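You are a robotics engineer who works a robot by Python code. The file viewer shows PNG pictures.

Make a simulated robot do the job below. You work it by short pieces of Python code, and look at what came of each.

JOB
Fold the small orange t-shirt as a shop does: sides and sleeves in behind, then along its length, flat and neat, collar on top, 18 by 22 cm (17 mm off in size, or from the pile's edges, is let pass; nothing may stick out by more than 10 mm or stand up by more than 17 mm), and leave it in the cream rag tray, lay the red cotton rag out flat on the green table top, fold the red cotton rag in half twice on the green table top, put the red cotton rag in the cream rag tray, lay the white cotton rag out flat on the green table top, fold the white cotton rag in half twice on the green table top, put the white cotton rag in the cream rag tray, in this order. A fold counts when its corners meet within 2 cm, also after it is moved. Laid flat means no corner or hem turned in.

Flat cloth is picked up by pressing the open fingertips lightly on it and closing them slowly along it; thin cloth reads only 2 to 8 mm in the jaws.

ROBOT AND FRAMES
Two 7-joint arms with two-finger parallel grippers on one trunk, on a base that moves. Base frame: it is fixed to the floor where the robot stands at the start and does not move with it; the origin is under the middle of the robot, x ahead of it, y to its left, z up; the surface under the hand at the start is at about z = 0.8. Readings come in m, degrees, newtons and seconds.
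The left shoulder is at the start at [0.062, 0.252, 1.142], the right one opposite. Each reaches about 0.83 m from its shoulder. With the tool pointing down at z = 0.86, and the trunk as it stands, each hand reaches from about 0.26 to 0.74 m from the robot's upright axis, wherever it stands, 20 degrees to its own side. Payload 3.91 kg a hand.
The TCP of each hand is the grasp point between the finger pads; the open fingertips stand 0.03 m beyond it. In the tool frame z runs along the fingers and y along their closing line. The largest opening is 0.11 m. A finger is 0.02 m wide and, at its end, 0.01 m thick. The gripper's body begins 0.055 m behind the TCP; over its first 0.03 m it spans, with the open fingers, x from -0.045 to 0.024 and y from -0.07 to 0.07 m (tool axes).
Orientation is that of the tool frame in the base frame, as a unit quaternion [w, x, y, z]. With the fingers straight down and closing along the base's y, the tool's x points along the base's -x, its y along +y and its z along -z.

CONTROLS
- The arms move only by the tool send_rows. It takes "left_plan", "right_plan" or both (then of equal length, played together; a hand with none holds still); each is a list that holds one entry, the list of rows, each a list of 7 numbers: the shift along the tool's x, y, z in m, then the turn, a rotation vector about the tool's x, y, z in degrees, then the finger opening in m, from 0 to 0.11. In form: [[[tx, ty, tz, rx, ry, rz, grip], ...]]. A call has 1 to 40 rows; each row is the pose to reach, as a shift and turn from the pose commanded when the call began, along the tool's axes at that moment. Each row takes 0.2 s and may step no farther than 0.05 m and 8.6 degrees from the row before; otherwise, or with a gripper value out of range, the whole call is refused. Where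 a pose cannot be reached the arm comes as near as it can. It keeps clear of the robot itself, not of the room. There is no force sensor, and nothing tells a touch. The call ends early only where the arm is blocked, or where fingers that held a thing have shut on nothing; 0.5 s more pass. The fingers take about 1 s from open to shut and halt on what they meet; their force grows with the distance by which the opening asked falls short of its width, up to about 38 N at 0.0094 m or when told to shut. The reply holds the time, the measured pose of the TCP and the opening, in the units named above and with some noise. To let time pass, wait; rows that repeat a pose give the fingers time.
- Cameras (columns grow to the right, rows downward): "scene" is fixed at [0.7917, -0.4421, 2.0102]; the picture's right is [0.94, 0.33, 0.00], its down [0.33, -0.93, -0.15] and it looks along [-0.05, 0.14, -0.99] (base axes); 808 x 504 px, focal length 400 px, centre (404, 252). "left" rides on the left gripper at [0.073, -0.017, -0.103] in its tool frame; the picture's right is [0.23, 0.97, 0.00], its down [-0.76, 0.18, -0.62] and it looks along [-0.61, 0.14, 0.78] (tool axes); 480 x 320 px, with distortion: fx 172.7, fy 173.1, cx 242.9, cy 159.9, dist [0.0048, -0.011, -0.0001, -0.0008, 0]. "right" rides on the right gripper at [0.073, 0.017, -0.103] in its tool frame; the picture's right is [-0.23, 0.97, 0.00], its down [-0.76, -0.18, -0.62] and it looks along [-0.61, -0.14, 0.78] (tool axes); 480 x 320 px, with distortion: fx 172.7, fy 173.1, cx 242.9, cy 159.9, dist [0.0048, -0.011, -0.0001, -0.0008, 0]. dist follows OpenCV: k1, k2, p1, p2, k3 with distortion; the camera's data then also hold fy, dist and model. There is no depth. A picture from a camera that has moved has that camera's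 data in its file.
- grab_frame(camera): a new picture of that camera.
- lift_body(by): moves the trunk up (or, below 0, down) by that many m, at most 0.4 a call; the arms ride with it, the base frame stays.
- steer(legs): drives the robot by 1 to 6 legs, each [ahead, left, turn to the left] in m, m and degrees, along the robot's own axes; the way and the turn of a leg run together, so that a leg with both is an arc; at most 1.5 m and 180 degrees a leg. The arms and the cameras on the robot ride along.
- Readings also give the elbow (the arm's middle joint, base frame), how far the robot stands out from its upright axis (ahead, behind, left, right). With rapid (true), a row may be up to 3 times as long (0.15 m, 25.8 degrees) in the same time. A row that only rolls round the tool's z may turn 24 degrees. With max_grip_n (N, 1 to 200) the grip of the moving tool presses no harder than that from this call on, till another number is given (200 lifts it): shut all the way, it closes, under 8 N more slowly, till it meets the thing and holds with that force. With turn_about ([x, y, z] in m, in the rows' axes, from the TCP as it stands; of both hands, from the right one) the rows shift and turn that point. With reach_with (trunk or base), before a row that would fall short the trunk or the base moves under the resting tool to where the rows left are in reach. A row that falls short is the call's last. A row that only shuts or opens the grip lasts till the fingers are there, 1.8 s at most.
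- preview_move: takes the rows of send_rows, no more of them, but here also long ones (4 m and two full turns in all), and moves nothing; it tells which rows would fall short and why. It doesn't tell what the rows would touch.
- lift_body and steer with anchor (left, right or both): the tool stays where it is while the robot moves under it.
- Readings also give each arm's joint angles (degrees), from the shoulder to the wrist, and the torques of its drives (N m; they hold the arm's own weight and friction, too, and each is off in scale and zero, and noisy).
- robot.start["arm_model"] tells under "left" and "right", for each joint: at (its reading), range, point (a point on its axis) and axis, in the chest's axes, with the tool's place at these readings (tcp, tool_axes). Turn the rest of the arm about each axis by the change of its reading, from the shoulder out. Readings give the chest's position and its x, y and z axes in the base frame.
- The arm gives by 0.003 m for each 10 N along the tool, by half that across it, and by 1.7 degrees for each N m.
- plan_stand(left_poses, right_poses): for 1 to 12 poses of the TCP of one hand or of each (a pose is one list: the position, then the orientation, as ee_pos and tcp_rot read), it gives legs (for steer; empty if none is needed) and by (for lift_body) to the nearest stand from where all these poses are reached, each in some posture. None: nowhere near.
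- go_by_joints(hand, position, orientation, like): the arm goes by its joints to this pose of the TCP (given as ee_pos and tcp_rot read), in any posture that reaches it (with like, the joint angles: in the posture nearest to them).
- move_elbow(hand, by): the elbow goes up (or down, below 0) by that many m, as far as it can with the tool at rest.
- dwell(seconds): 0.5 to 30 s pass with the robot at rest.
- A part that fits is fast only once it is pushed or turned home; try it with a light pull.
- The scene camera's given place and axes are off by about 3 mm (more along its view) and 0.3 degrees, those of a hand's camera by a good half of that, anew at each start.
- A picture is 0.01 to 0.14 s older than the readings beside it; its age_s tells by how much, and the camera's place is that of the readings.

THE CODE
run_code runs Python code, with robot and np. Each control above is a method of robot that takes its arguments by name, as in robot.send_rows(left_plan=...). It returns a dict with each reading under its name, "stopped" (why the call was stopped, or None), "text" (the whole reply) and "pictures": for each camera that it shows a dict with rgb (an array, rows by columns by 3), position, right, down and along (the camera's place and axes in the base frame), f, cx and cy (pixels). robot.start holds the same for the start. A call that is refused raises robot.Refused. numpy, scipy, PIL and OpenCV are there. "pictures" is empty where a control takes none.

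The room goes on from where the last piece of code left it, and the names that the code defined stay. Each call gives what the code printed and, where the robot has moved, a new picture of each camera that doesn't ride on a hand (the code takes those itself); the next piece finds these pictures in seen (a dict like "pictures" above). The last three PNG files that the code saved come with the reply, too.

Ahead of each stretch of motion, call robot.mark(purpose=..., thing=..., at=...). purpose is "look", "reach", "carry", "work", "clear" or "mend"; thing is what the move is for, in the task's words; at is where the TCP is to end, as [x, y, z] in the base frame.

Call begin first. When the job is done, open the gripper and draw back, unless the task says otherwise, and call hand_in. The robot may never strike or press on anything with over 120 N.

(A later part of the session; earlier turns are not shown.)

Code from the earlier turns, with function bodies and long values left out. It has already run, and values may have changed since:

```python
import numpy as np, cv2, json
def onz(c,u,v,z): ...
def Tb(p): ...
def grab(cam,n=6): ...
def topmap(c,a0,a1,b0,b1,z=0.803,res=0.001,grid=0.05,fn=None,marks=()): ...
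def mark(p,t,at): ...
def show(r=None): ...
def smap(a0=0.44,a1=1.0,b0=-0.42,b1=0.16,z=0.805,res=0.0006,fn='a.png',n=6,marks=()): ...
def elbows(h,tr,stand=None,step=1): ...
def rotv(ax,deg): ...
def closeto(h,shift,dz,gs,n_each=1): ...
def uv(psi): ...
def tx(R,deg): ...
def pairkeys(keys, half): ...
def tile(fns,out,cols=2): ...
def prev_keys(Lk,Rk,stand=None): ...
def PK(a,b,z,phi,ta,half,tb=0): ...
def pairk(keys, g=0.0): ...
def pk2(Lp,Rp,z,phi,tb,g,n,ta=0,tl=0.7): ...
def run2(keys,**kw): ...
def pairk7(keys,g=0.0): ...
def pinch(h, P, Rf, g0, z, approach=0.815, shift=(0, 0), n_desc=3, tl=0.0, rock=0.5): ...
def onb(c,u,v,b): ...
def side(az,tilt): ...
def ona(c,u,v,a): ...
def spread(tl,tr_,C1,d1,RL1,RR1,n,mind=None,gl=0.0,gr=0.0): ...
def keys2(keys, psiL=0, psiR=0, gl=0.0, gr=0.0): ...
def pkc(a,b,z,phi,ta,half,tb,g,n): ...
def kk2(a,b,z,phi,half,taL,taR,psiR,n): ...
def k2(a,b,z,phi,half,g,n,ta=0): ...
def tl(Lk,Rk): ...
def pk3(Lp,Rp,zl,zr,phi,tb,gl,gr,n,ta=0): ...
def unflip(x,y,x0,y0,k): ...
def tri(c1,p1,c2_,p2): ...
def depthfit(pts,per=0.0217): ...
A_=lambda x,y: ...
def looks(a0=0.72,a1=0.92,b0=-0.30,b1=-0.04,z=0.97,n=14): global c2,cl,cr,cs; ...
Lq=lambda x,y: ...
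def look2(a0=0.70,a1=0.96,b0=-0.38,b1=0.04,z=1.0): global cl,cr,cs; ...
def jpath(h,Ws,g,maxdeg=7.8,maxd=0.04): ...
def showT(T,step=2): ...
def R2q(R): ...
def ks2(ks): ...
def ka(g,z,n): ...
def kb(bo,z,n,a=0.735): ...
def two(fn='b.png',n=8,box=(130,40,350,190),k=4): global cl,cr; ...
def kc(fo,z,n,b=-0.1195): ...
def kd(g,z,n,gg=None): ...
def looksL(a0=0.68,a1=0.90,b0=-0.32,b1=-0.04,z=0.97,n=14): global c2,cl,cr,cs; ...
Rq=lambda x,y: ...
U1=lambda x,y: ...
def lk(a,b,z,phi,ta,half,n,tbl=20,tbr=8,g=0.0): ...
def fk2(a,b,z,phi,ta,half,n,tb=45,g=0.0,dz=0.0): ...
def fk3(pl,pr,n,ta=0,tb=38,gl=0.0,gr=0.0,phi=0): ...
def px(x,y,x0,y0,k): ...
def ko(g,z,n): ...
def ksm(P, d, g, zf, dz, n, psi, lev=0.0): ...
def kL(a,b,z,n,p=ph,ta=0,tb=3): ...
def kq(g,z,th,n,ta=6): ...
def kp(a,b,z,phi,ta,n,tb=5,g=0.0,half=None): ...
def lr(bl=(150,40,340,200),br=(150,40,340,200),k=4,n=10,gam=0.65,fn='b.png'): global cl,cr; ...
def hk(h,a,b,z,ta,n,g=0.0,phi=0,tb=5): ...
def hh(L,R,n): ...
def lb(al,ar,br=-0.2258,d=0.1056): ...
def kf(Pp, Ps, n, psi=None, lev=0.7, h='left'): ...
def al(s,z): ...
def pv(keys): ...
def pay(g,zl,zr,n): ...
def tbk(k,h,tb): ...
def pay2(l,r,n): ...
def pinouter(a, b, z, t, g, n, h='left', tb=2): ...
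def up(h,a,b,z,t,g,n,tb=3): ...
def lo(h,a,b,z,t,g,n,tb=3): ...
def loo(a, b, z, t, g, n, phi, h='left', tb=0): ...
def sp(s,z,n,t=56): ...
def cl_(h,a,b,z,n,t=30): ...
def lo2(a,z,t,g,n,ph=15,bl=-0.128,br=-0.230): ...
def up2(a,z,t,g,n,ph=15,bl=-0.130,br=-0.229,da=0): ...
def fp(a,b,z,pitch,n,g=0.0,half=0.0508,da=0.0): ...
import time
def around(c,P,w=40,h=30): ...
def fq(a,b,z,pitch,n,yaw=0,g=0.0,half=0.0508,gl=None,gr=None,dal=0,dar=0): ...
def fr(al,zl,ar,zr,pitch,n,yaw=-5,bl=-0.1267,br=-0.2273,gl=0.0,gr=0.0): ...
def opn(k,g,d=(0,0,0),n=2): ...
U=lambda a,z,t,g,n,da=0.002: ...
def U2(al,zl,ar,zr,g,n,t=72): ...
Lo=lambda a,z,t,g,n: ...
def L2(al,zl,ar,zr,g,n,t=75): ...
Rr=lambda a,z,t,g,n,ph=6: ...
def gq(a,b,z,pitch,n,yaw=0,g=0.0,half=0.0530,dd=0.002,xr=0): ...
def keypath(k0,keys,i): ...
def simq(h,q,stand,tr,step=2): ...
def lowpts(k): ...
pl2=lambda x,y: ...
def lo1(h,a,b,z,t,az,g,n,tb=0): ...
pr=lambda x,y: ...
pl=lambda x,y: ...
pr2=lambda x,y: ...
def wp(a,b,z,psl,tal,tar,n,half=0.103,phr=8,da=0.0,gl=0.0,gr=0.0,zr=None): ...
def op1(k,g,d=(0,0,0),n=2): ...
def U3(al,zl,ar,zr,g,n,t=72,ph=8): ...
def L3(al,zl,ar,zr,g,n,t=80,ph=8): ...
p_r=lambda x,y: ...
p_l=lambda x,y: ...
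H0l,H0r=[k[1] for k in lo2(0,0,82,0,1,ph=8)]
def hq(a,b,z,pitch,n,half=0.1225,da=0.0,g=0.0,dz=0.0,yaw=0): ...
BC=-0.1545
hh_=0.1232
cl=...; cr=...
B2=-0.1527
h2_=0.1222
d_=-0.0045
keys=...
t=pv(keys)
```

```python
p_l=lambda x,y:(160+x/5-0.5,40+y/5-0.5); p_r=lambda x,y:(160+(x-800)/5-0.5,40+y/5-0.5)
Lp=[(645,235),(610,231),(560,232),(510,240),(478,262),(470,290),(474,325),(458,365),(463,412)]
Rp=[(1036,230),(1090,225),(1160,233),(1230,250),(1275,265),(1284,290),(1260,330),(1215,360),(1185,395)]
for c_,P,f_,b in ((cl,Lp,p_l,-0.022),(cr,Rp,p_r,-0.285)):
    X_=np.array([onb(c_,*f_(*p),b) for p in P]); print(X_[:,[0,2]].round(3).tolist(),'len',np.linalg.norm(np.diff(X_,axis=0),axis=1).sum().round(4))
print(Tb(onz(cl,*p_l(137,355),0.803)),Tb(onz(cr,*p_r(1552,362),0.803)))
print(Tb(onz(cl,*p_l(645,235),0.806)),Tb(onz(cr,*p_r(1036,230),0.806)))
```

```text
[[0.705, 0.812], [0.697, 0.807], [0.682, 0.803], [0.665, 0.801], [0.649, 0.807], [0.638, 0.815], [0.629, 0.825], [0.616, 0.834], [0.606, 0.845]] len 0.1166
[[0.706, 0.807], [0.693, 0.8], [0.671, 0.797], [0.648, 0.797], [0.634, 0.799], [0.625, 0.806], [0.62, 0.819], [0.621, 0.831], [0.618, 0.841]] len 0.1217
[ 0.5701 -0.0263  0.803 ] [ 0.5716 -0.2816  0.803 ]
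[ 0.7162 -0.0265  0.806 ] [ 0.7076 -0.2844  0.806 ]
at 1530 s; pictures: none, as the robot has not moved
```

```python
def hr(al,zl,ar,zr,pitch,n,bl=-0.0305,br=-0.275):
    T=rotv(np.array([0,-1.,0]),pitch-82)
    return ((np.array([al,bl,zl]),T@H0l,0.0,n),(np.array([ar,br,zr]),T@H0r,0.0,n))
keys=[hr(0.618,0.868,0.63,0.868,40,2),hr(0.647,0.893,0.66,0.893,35,2),hr(0.676,0.912,0.69,0.911,30,2),hr(0.695,0.920,0.711,0.914,27,2),
      hr(0.670,0.912,0.688,0.909,30,3),hr(0.642,0.888,0.661,0.887,36,3),hr(0.618,0.863,0.637,0.862,41,3),hr(0.600,0.843,0.617,0.842,45,2)]
t=pv(keys); print(t[:200])
if 'every row' in t:
    run2(keys); show(); time.sleep(1.0)
    c=grab('scene',8); topmap(c,0.48,0.76,-0.34,0.04,z=0.808,res=0.0004,fn='a.png')
    lr((160,40,320,190),(160,40,320,190),5,12,gam=0.9)
```

```text
every row is in reach
left t 1534.1 tip [ 0.5997 -0.0313  0.8428] err mm [-0.5 -0.8 -0.3] deg [ 0.1 -0.4 -0. ] open 0.0017 q [ 88  36 -88 120  20 -77  -5] tq [15.77, 1.34, 7.68, 3.4]
right t 1534.1 tip [ 0.6166 -0.2756  0.8423] err mm [-0.6 -0.5  0.2] deg [-0.2 -0.3 -0.2] open 0.0017 q [ 81  45 -77 120  21 -71 -15] tq [11.42, 2.87, 7.04, 1.81]
t 1534.1 stopped None base [ 0.067 -0.119  0.3  ] chest [ 0.111 -0.122  1.156]
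  left [ 0.5788 -0.0272  0.864 ] z [ 0.7  -0.14 -0.71] x [ 0.11  0.99 -0.08] open 0.0017 q [88.4, 35.9, -87.6, 119.6, 20.1, -76.8, -5.4] elb [0.39 0.3  1.02]
  right [ 0.5954 -0.2796  0.8632] z [ 0.7   0.13 -0.7 ] x [ 0.11 -0.99 -0.08] open 0.0017 q [80.7, 45.0, -77.4, 120.1, 20.7, -70.7, -15.1] elb [ 0.34 -0.59  1.01]
cams [0.5027 0.0585 0.9187] [ 0.5197 -0.3653  0.9174]
at 1534 s; pictures: scene, a.png, b.png
```

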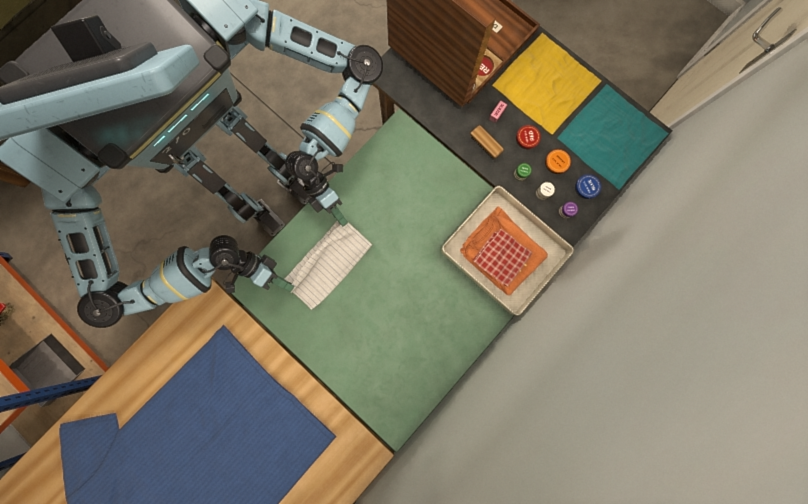

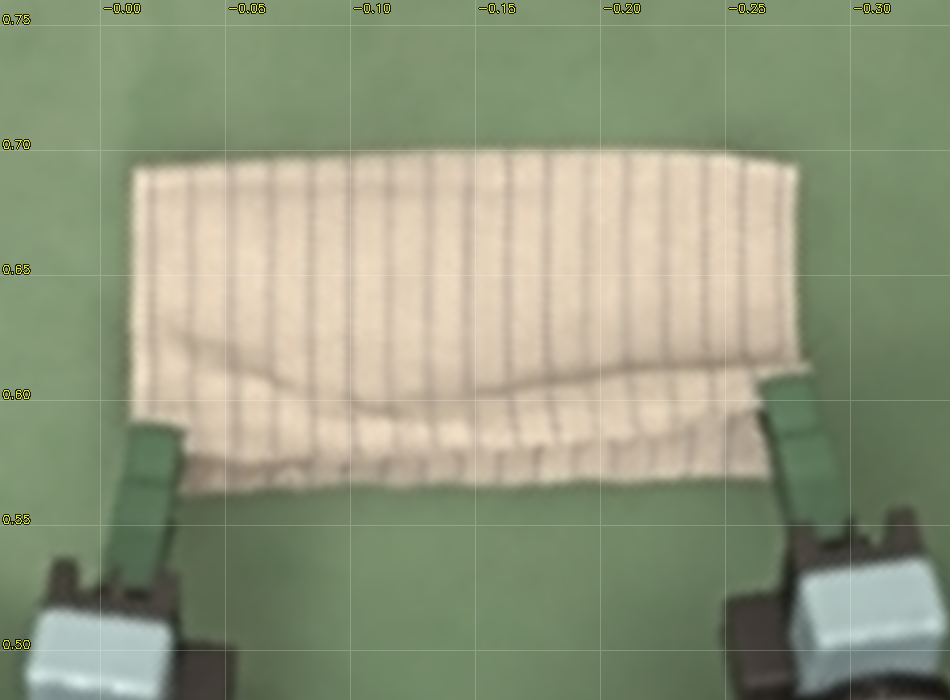

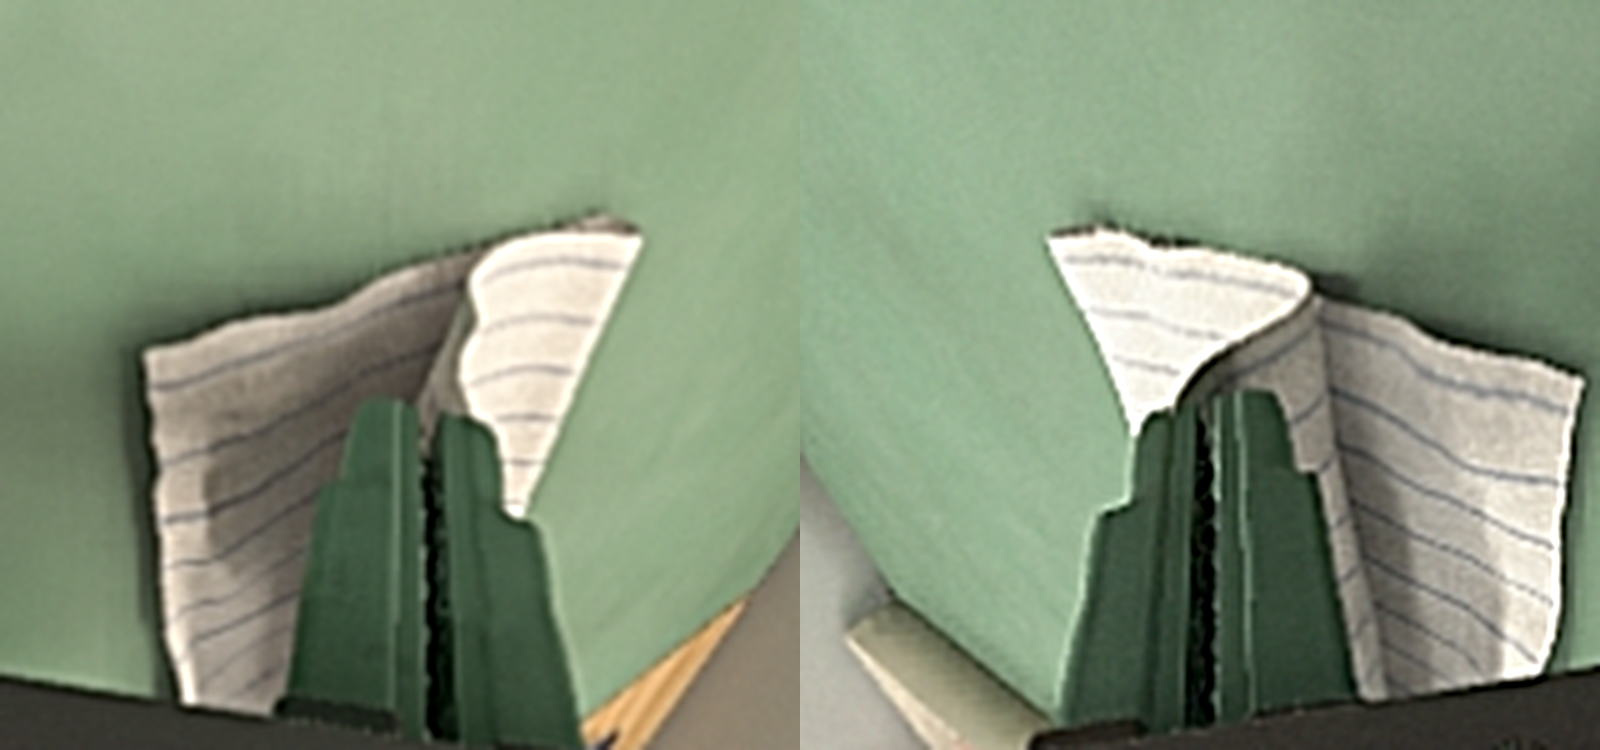

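```python
keys=[hr(0.588,0.828,0.598,0.829,48,2),hr(0.580,0.8155,0.582,0.8155,50,3)]
run2(keys); show(); time.sleep(0.5)
c=grab('scene',8); topmap(c,0.48,0.76,-0.34,0.04,z=0.805,res=0.0004,fn='a.png')
lr((190,60,330,180),(150,60,290,180),6,12,gam=0.9)
```

```text
left t 1535.7 tip [ 0.5795 -0.0308  0.8154] err mm [-0.6 -0.4 -0.2] deg [ 0.2 -0.2  0. ] open 0.0017 q [ 83  36 -91 121   7 -77  -1] tq [14.61, 2.23, 7.23, 4.08]
right t 1535.7 tip [ 0.5824 -0.2757  0.8156] err mm [ 0.3 -0.4 -0. ] deg [-0.2 -0.3 -0.4] open 0.0017 q [ 73  47 -80 125   6 -71  -9] tq [10.32, 2.71, 6.87, 2.8]
t 1535.7 stopped None base [ 0.067 -0.119  0.3  ] chest [ 0.111 -0.122  1.156]
  left [ 0.5569 -0.0267  0.8347] z [ 0.75 -0.14 -0.64] x [ 0.12  0.99 -0.07] open 0.0017 q [83.0, 36.2, -91.0, 121.3, 7.1, -77.3, -1.2] elb [0.37 0.3  0.99]
  right [ 0.5596 -0.2796  0.8346] z [ 0.76  0.13 -0.63] x [ 0.11 -0.99 -0.07] open 0.0017 q [73.2, 46.7, -80.0, 124.6, 5.7, -70.6, -9.2] elb [ 0.32 -0.6   0.98]
cams [0.4762 0.0591 0.8831] [ 0.4792 -0.3652  0.8818]
at 1536 s; pictures: scene, a.png, b.png
```

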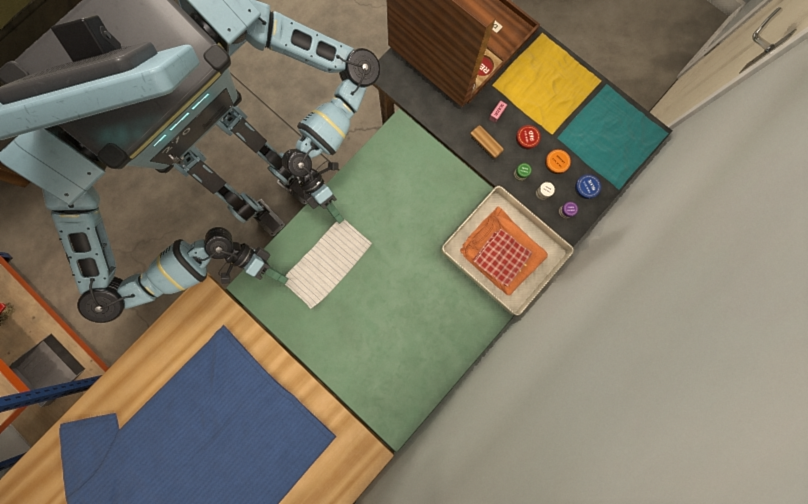

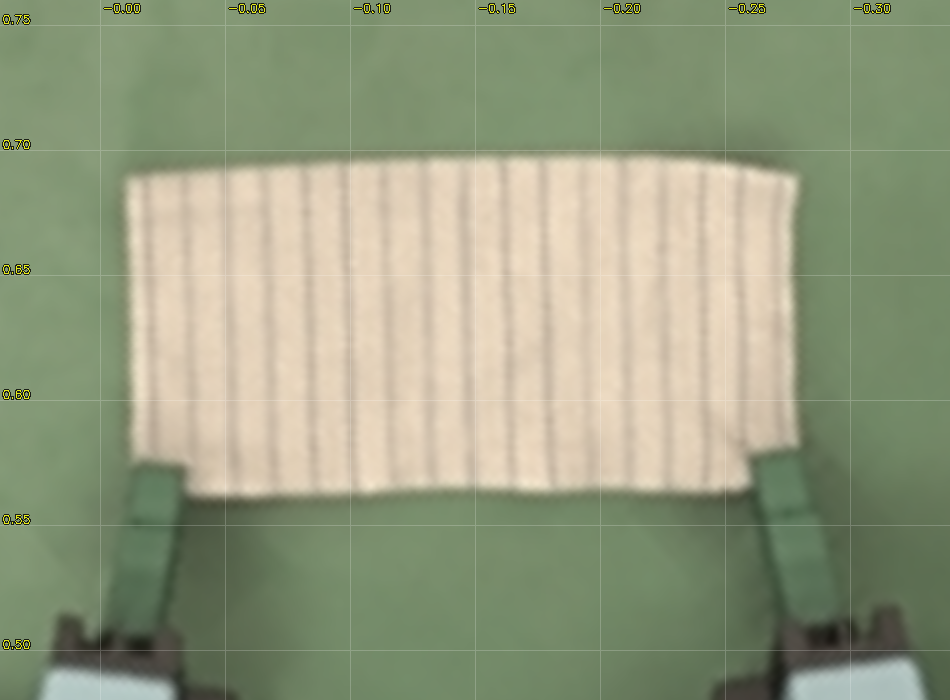

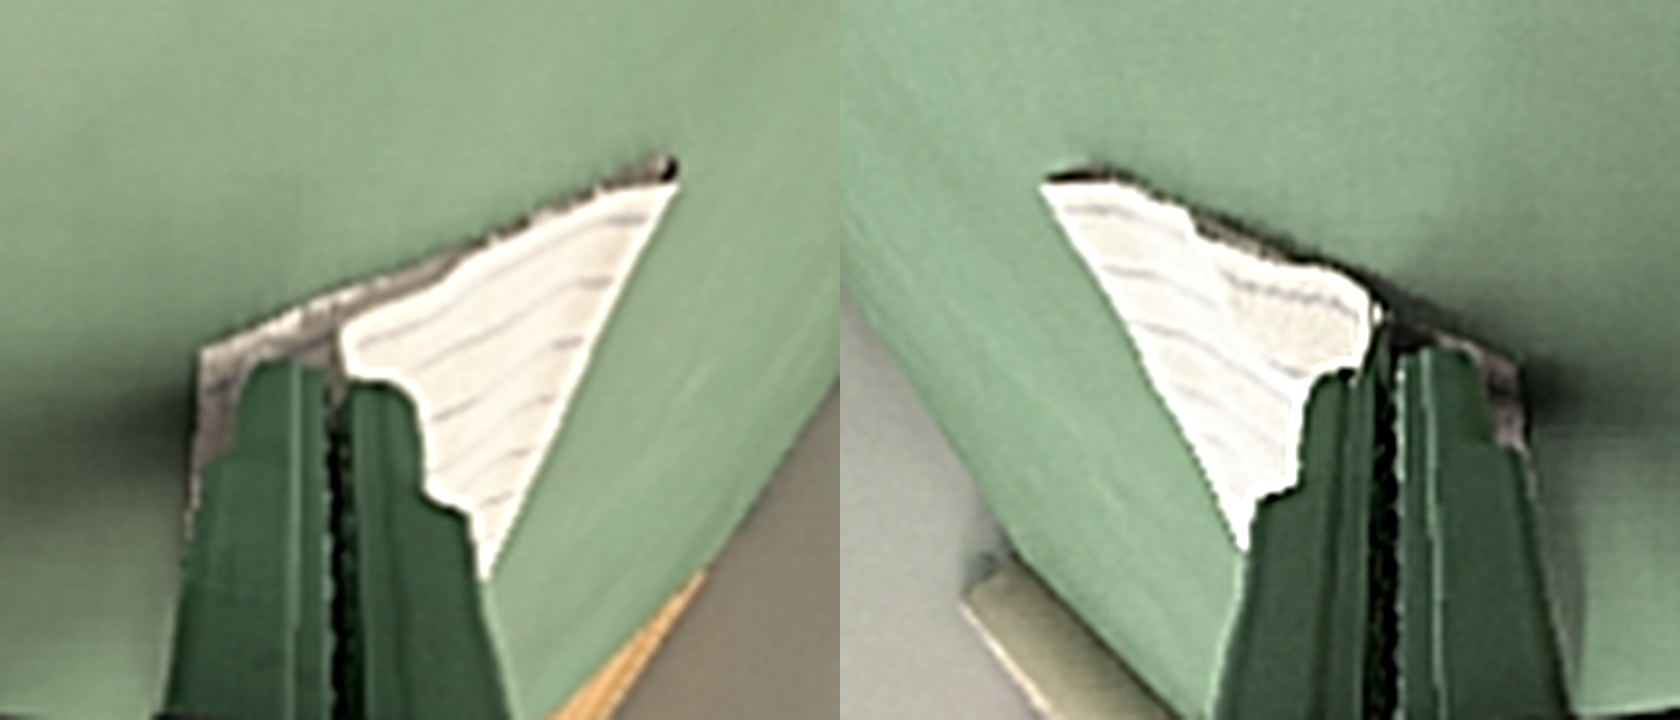

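```python
k1=hr(0.580,0.8155,0.582,0.8155,50,1)
mark('clear','white cotton rag',(0.52,-0.153,0.86))
keys=[opn(k1,0.012,n=2),opn(k1,0.03,n=2),opn(k1,0.03,(-0.012,0,0.0),2),opn(k1,0.03,(-0.030,0,0.001),2),opn(k1,0.04,(-0.042,0,0.018),2)]
t=pv(keys); print(t[:200])
run2(keys); show(); time.sleep(0.8)
c=grab('scene',8); topmap(c,0.48,0.76,-0.34,0.04,z=0.805,res=0.0004,fn='a.png')
lr((190,50,330,160),(150,50,290,160),6,16,gam=1.0)
topmap(cl,0.54,0.72,-0.10,0.0,0.803,0.00025,0.01,'l.png'); topmap(cr,0.54,0.72,-0.31,-0.21,0.803,0.00025,0.01,'r.png'); tile(['l.png','r.png'],'p.png')
```

```text
every row is in reach
left t 1538.1 tip [ 0.5502 -0.0313  0.8484] err mm [-0.9 -0.5 -0.4] deg [ 0.4 -0.4 -0.1] open 0.0398 q [ 85  37 -90 130   9 -85  -1] tq [14.19, 2.04, 6.71, 3.98]
right t 1538.1 tip [ 0.553 -0.275  0.849] err mm [ 0.1 -0.2  0. ] deg [-0.3 -0.3 -0.2] open 0.0396 q [ 75  49 -80 134   8 -78  -9] tq [9.5, 4.12, 6.48, 3.07]
t 1538.1 stopped None base [ 0.067 -0.119  0.3  ] chest [ 0.111 -0.122  1.155]
  left [ 0.5276 -0.0273  0.8677] z [ 0.75 -0.13 -0.64] x [ 0.12  0.99 -0.07] open 0.0398 q [84.9, 37.0, -90.5, 129.8, 9.0, -85.1, -0.7] elb [0.37 0.31 1.  ]
  right [ 0.5302 -0.279   0.868 ] z [ 0.76  0.13 -0.63] x [ 0.11 -0.99 -0.07] open 0.0396 q [74.8, 48.7, -79.6, 133.5, 7.6, -77.5, -8.7] elb [ 0.31 -0.61  0.99]
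cams [0.4468 0.0584 0.9165] [ 0.4496 -0.3646  0.915 ]
at 1538 s; pictures: scene, a.png, b.png, p.png
```

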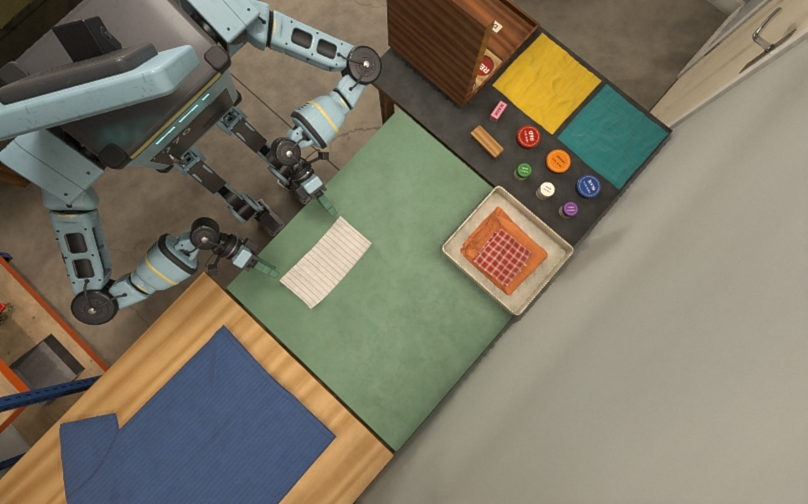

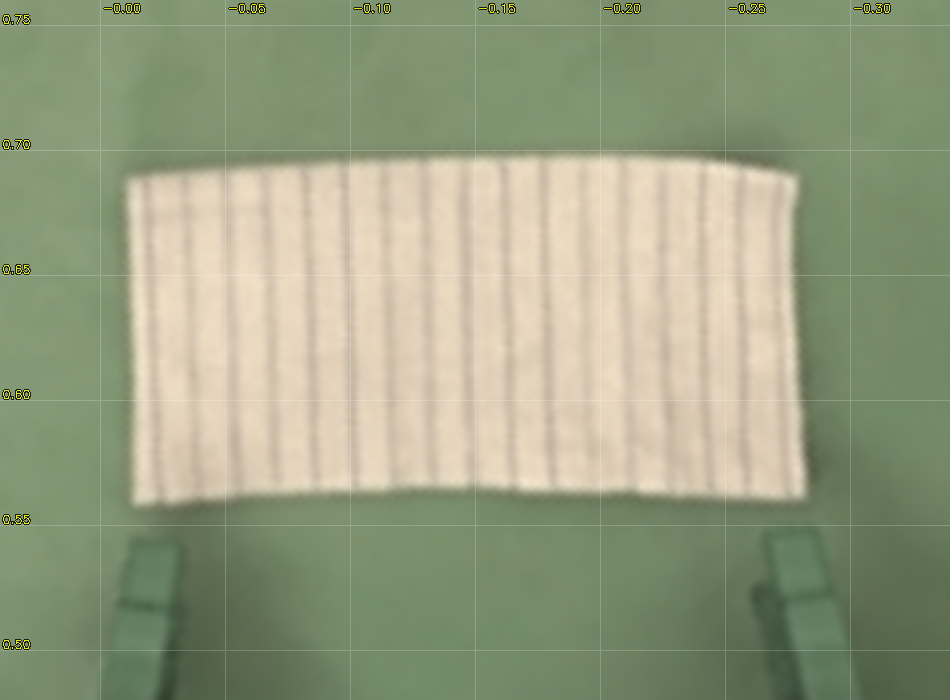

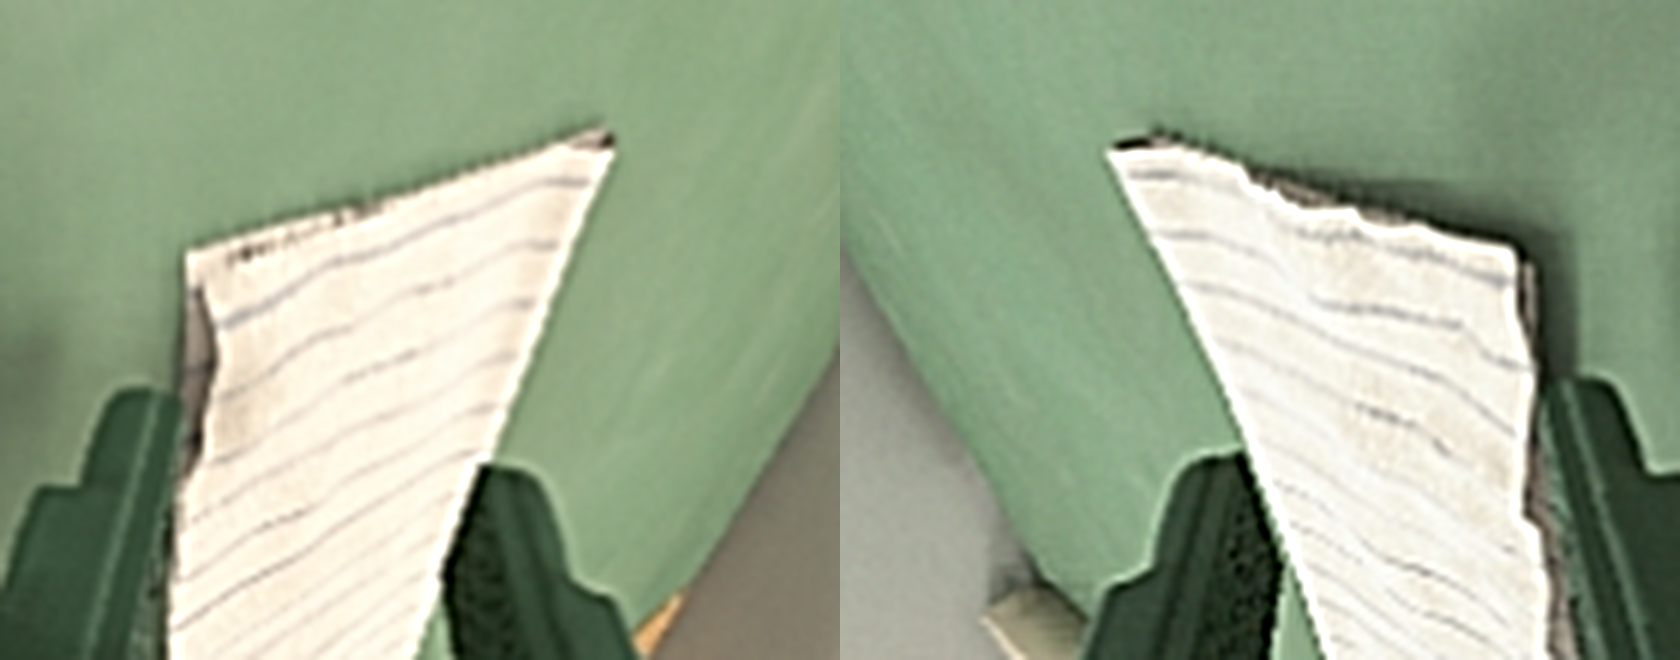

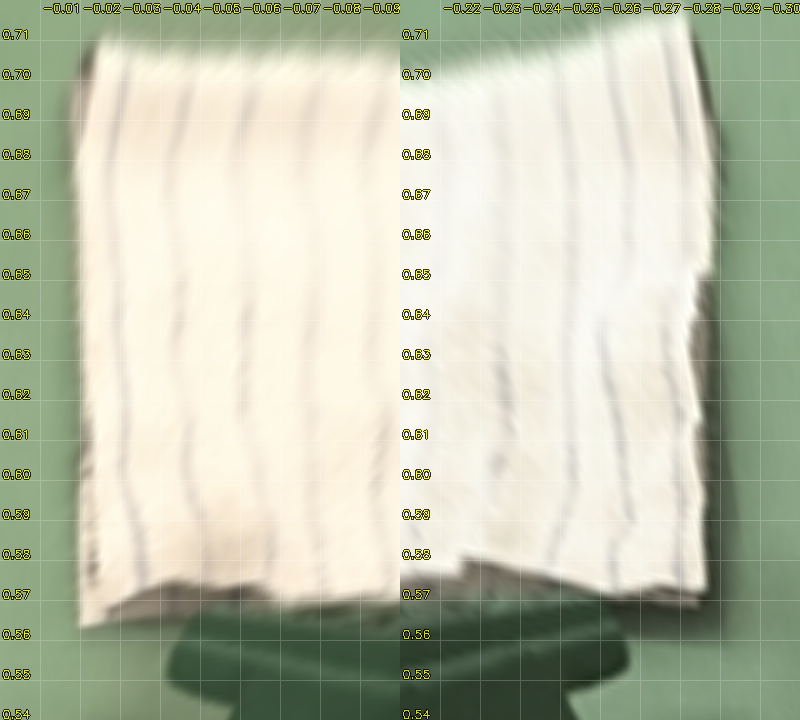

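```python
def rk(a,b,phi,z,n,g=0.09,half=0.118,tbl=3,tbr=3):
    l=PK(a,b,z,phi,0,half,tbl)[0]; r=PK(a,b,z,phi,0,half,tbr)[1]
    dl=np.array([0,0,0.01*abs(np.sin(np.radians(tbl)))]); dr=np.array([0,0,0.01*abs(np.sin(np.radians(tbr)))])
    return ((l[0]+dl,tx(l[1],0.7),g,n),(r[0]+dr,r[1],g,n))
C0=np.array([0.6275,-0.154]); C1_=np.array([0.615,-0.125])
kA=[hr(0.585,0.875,0.587,0.875,25,4,bl=-0.034,br=-0.273),rk(*C0,0,0.84,4)]
kA[0]=tuple((k[0],k[1],0.07,k[3]) for k in kA[0])
kB=[rk(*C0,0,0.815,2),rk(*C0,0,0.8022,2),rk(*C0,0.3,0.8022,1)]
kC=[rk(*(C0+(C1_-C0)*s),90*s,0.8022,2,tbl=3+3*s,tbr=3-10*s) for s in np.arange(1,9)/8]
t=pv(kA+kB+kC); print(t[:300])
L,R=ks2(kA+kB+kC); print(elbows('left',L,step=5)); print(elbows('right',R,step=5))
```

```text
every row is in reach
[([0.38, 0.31, 1.01], 0, [88, 36, -86, 127, 22, -84, -4]), ([0.42, 0.26, 1.03], 0, [93, 26, -72, 99, 62, -90, -25]), ([0.43, 0.21, 1.02], 0, [93, 18, -72, 77, 68, -92, -35]), ([0.41, 0.23, 1.0], 0, [88, 22, -71, 88, 65, -93, -13]), ([0.4, 0.23, 0.97], 0, [82, 22, -68, 101, 58, -98, 24]), ([0.39, 0.19, 0.94], 0, [76, 15, -66, 105, 50, -105, 57]), ([0.38, 0.16, 0.93], 0, [74, 9, -65, 103, 44, -109, 74])]
[([0.33, -0.6, 1.0], 0, [79, 49, -76, 132, 21, -78, -12]), ([0.39, -0.55, 1.02], 0, [89, 37, -66, 104, 62, -90, -31]), ([0.41, -0.5, 1.01], 0, [89, 28, -68, 84, 67, -93, -40]), ([0.43, -0.47, 1.02], 0, [93, 22, -71, 72, 67, -91, -61]), ([0.45, -0.4, 1.04], 0, [98, 10, -75, 53, 67, -88, -94]), ([0.45, -0.32, 1.06], 0, [101, -3, -78, 35, 66, -82, -125]), ([0.44, -0.28, 1.07], 0, [102, -10, -78, 26, 67, -78, -143])]
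at 1538 s; pictures: scene
```

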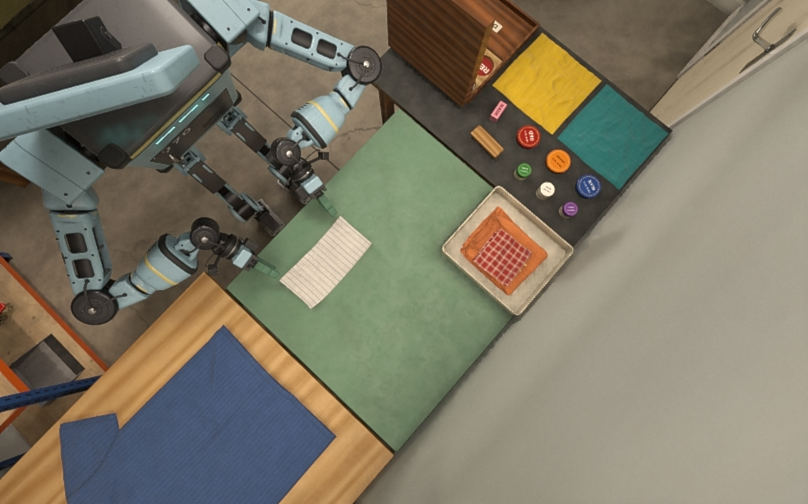

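```python
C1_=np.array([0.612,-0.138])
kC=[rk(*(C0+(C1_-C0)*s),90*s,0.8022,2,tbl=3+3*s,tbr=3-14*s) for s in np.arange(1,9)/8]
mark('work','white cotton rag',(0.612,-0.138,0.832))
run2(kA+kB+kC[:3]); show()
c=grab('scene',8); topmap(c,0.44,0.80,-0.34,0.04,z=0.805,res=0.0005,fn='a.png')
lr((110,60,380,200),(100,60,370,200),3,10,gam=1.0)
```

```text
left t 1542.3 tip [ 0.5575 -0.0507  0.8055] err mm [ 1.  -0.9  2.6] deg [ 0.1 -0.8 -0.1] open 0.0898 q [ 90  24 -77  98  66 -90  13] tq [14.52, 0.69, 5.12, 3.12]
right t 1542.3 tip [ 0.6868 -0.2468  0.805 ] err mm [-0.6 -0.5  2.4] deg [-0.3 -0.3 -0.1] open 0.0898 q [ 97  15 -78  61  68 -88 -79] tq [16.15, 0.13, 5.19, 1.37]
t 1542.3 stopped None base [ 0.067 -0.119  0.3  ] chest [ 0.111 -0.122  1.155]
  left [ 0.5562 -0.0488  0.8354] z [ 0.04 -0.07 -1.  ] x [-0.55  0.83 -0.08] open 0.0898 q [89.6, 24.5, -76.9, 97.7, 65.6, -90.1, 13.0] elb [0.41 0.24 1.01]
  right [ 0.686  -0.2457  0.835 ] z [ 0.03 -0.04 -1.  ] x [ 0.55 -0.83  0.05] open 0.0898 q [97.4, 15.3, -77.9, 61.3, 68.5, -87.8, -79.1] elb [ 0.44 -0.43  1.05]
cams [0.4971 0.0085 0.9326] [ 0.7103 -0.3116  0.9407]
at 1542 s; pictures: scene, a.png, b.png
```

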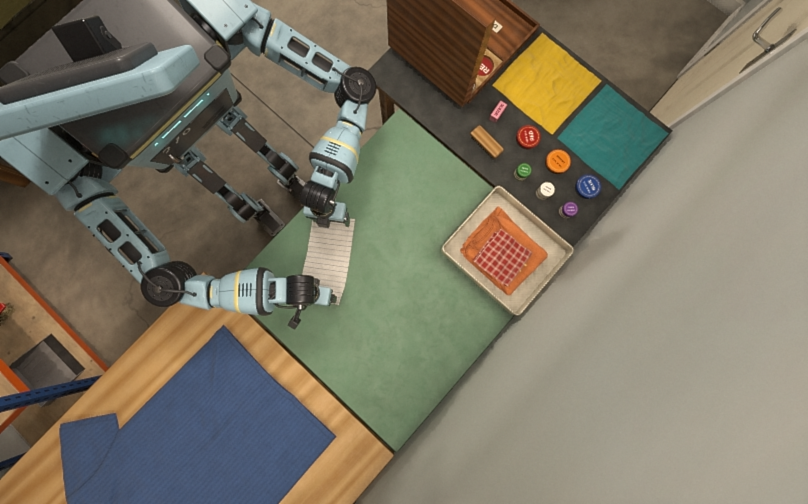

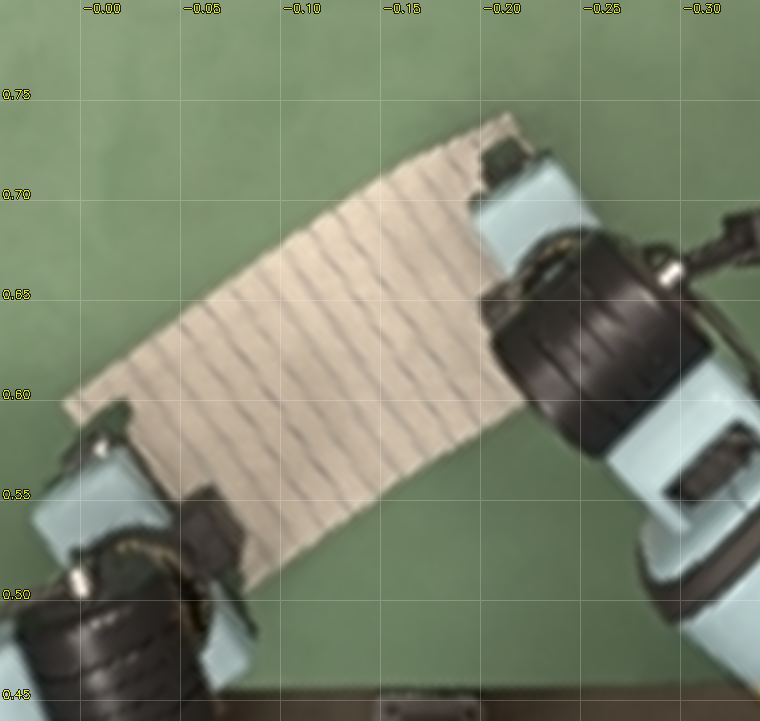

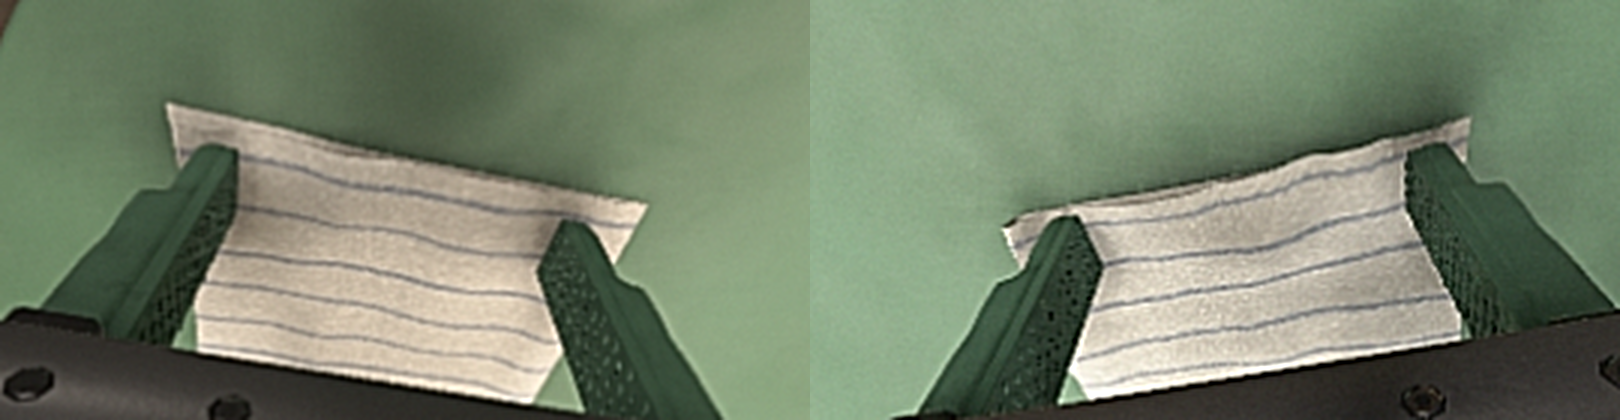

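```python
bS=-0.138
kD=kC[3:]+[rk(0.587,bS,90,0.8022,3,tbl=6,tbr=-9)]
t=pv(kD); print(t[:200])
if 'every row' in t:
    run2(kD); show()
    cl=grab('left',10); cr=grab('right',10)
    topmap(cl,0.43,0.55,bS-0.09,bS+0.09,0.804,0.00025,0.01,'l.png'); topmap(cr,0.62,0.74,bS-0.09,bS+0.09,0.804,0.00025,0.01,'r.png'); tile(['l.png','r.png'],'b.png')
    c=grab('scene',8); topmap(c,0.42,0.78,-0.30,0.02,z=0.805,res=0.0005,fn='a.png')
```

```text
every row is in reach
left t 1545.4 tip [ 0.4696 -0.1381  0.8053] err mm [ 0.2 -0.4  2. ] deg [ 0.5 -0.7 -0.3] open 0.0898 q [  82   11  -77  107   52 -103   86] tq [13.47, -0.99, 4.55, 3.43]
right t 1545.4 tip [ 0.7059 -0.1387  0.8057] err mm [ 0.5 -0.7  1.9] deg [-0.1 -0.7 -0.1] open 0.0898 q [ 101    2  -85   52   68  -78 -128] tq [15.14, -0.76, 5.02, 0.79]
t 1545.4 stopped None base [ 0.067 -0.119  0.3  ] chest [ 0.111 -0.122  1.156]
  left [ 0.4661 -0.138   0.8351] z [ 0.12 -0.   -0.99] x [-0.99  0.01 -0.12] open 0.0898 q [82.1, 11.0, -77.4, 106.7, 52.3, -102.8, 86.4] elb [0.41 0.16 0.97]
  right [ 0.7008 -0.1387  0.8353] z [ 0.17 -0.   -0.99] x [ 0.99 -0.    0.17] open 0.0898 q [100.7, 1.7, -85.2, 51.8, 67.7, -78.0, -128.5] elb [ 0.45 -0.35  1.06]
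at 1545 s; pictures: scene, b.png, a.png
```

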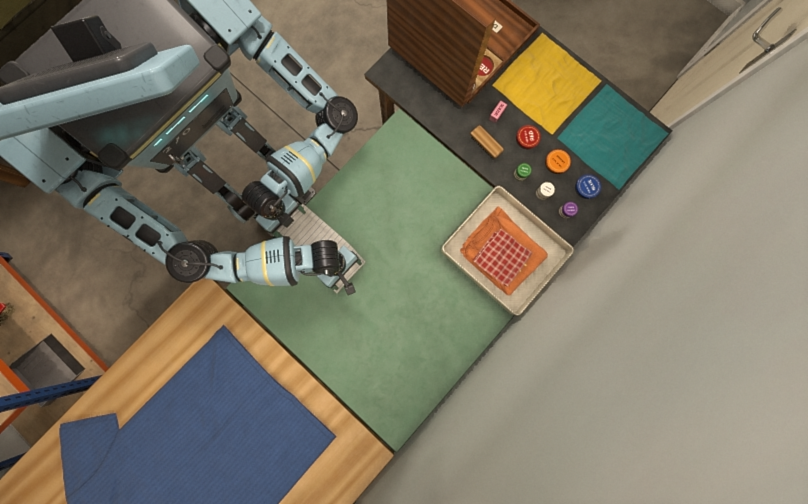

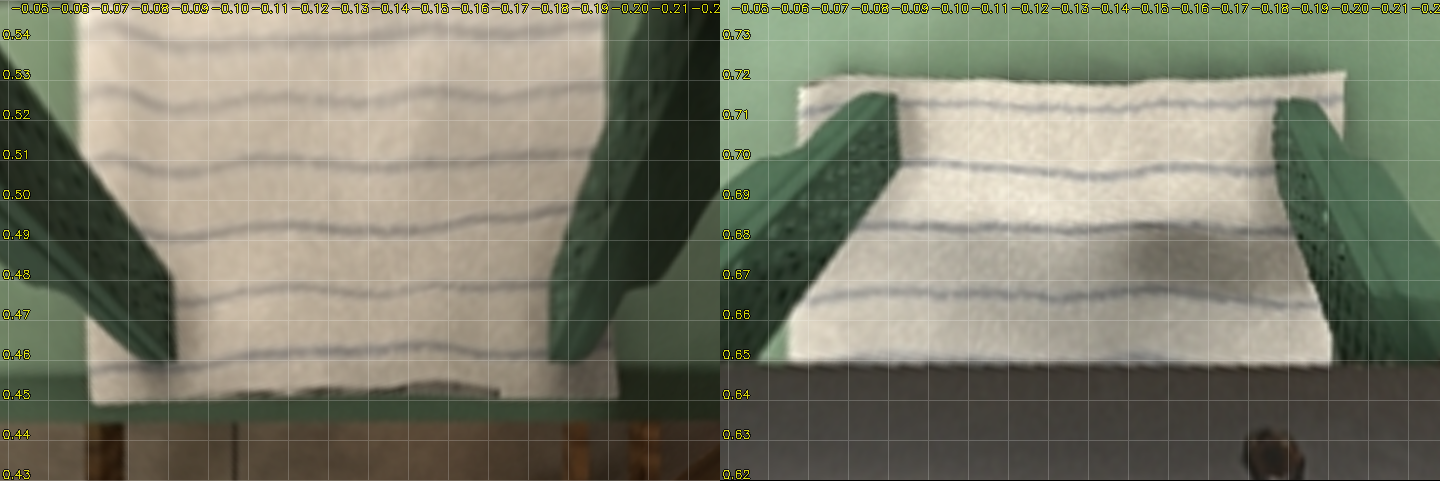

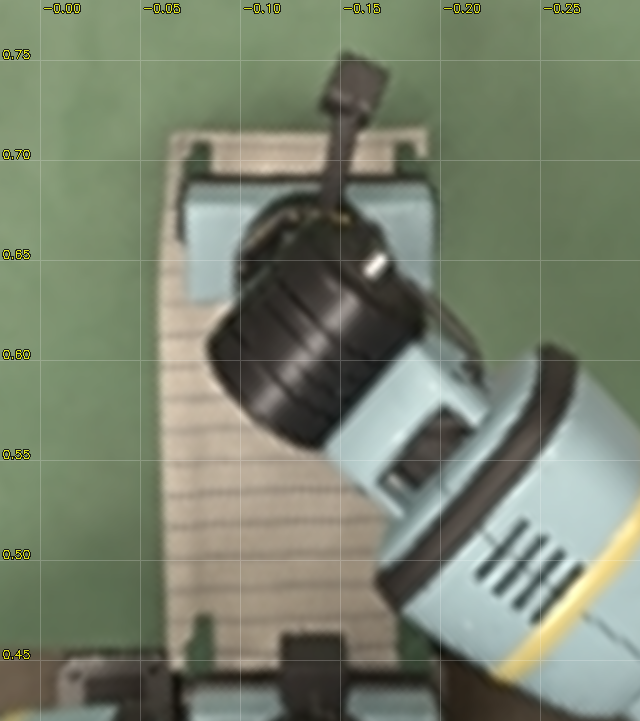

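```python
import time
show()
```

```text
t 1545.4 stopped None base [ 0.067 -0.119  0.3  ] chest [ 0.111 -0.122  1.156]
  left [ 0.4661 -0.138   0.8351] z [ 0.12 -0.   -0.99] x [-0.99  0.01 -0.12] open 0.0898 q [82.1, 11.0, -77.4, 106.7, 52.3, -102.8, 86.4] elb [0.41 0.16 0.97]
  right [ 0.7008 -0.1387  0.8353] z [ 0.17 -0.   -0.99] x [ 0.99 -0.    0.17] open 0.0898 q [100.7, 1.7, -85.2, 51.8, 67.7, -78.0, -128.5] elb [ 0.45 -0.35  1.06]
at 1545 s; pictures: none, as the robot has not moved
```

```python
k0=rk(0.587,-0.138,90,0.8022,3,tbl=6,tbr=-9)
def sh(k,d,n): return (k[0]+np.array(d),k[1],k[2],n)
mark('work','white cotton rag',(0.47,-0.138,0.835))
keys=[(sh(k0[0],(0.002,0,0.008),1),sh(k0[1],(0,0,0),1)),
      (sh(k0[0],(0.016,0,0.008),2),sh(k0[1],(0,0,0),2)),
      (sh(k0[0],(0.016,0,0.0),2),sh(k0[1],(0,0,0),2)),
      (sh(k0[0],(0.016,0,0.0),1),sh(k0[1],(0,0,0),1)),
      (sh(k0[0],(0.002,0,0.0),5),sh(k0[1],(-0.014,0,0),5))]
r=run2(keys); show()
lr((100,20,400,260),(100,20,400,260),k=3)
c=smap(0.38,0.80,-0.32,0.05,z=0.803,res=0.0006)
```

```text
left t 1547.8 tip [ 0.4719 -0.1384  0.8055] err mm [ 0.6 -0.5  2.2] deg [ 0.3 -0.6 -0.2] open 0.0898 q [  85   12  -80  106   55 -100   88] tq [12.99, -1.13, 4.62, 3.6]
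right t 1547.8 tip [ 0.6923 -0.1388  0.8058] err mm [ 1.1 -0.8  2. ] deg [ 0.  -0.4 -0.1] open 0.0898 q [ 100    4  -85   57   67  -79 -125] tq [14.68, -1.0, 5.34, 0.82]
t 1547.8 stopped None base [ 0.067 -0.119  0.3  ] chest [ 0.111 -0.122  1.155]
  left [ 0.4685 -0.1382  0.8353] z [ 0.12 -0.01 -0.99] x [-0.99  0.   -0.12] open 0.0898 q [85.0, 11.5, -80.0, 106.3, 54.7, -100.2, 87.8] elb [0.42 0.17 0.98]
  right [ 0.6874 -0.1388  0.8354] z [ 0.16  0.   -0.99] x [ 0.99 -0.    0.16] open 0.0898 q [100.3, 3.9, -85.2, 57.4, 67.2, -79.2, -125.3] elb [ 0.45 -0.37  1.06]
cams [ 0.3838 -0.1544  0.929 ] [ 0.7426 -0.1556  0.9486]
at 1548 s; pictures: scene, b.png, a.png
```

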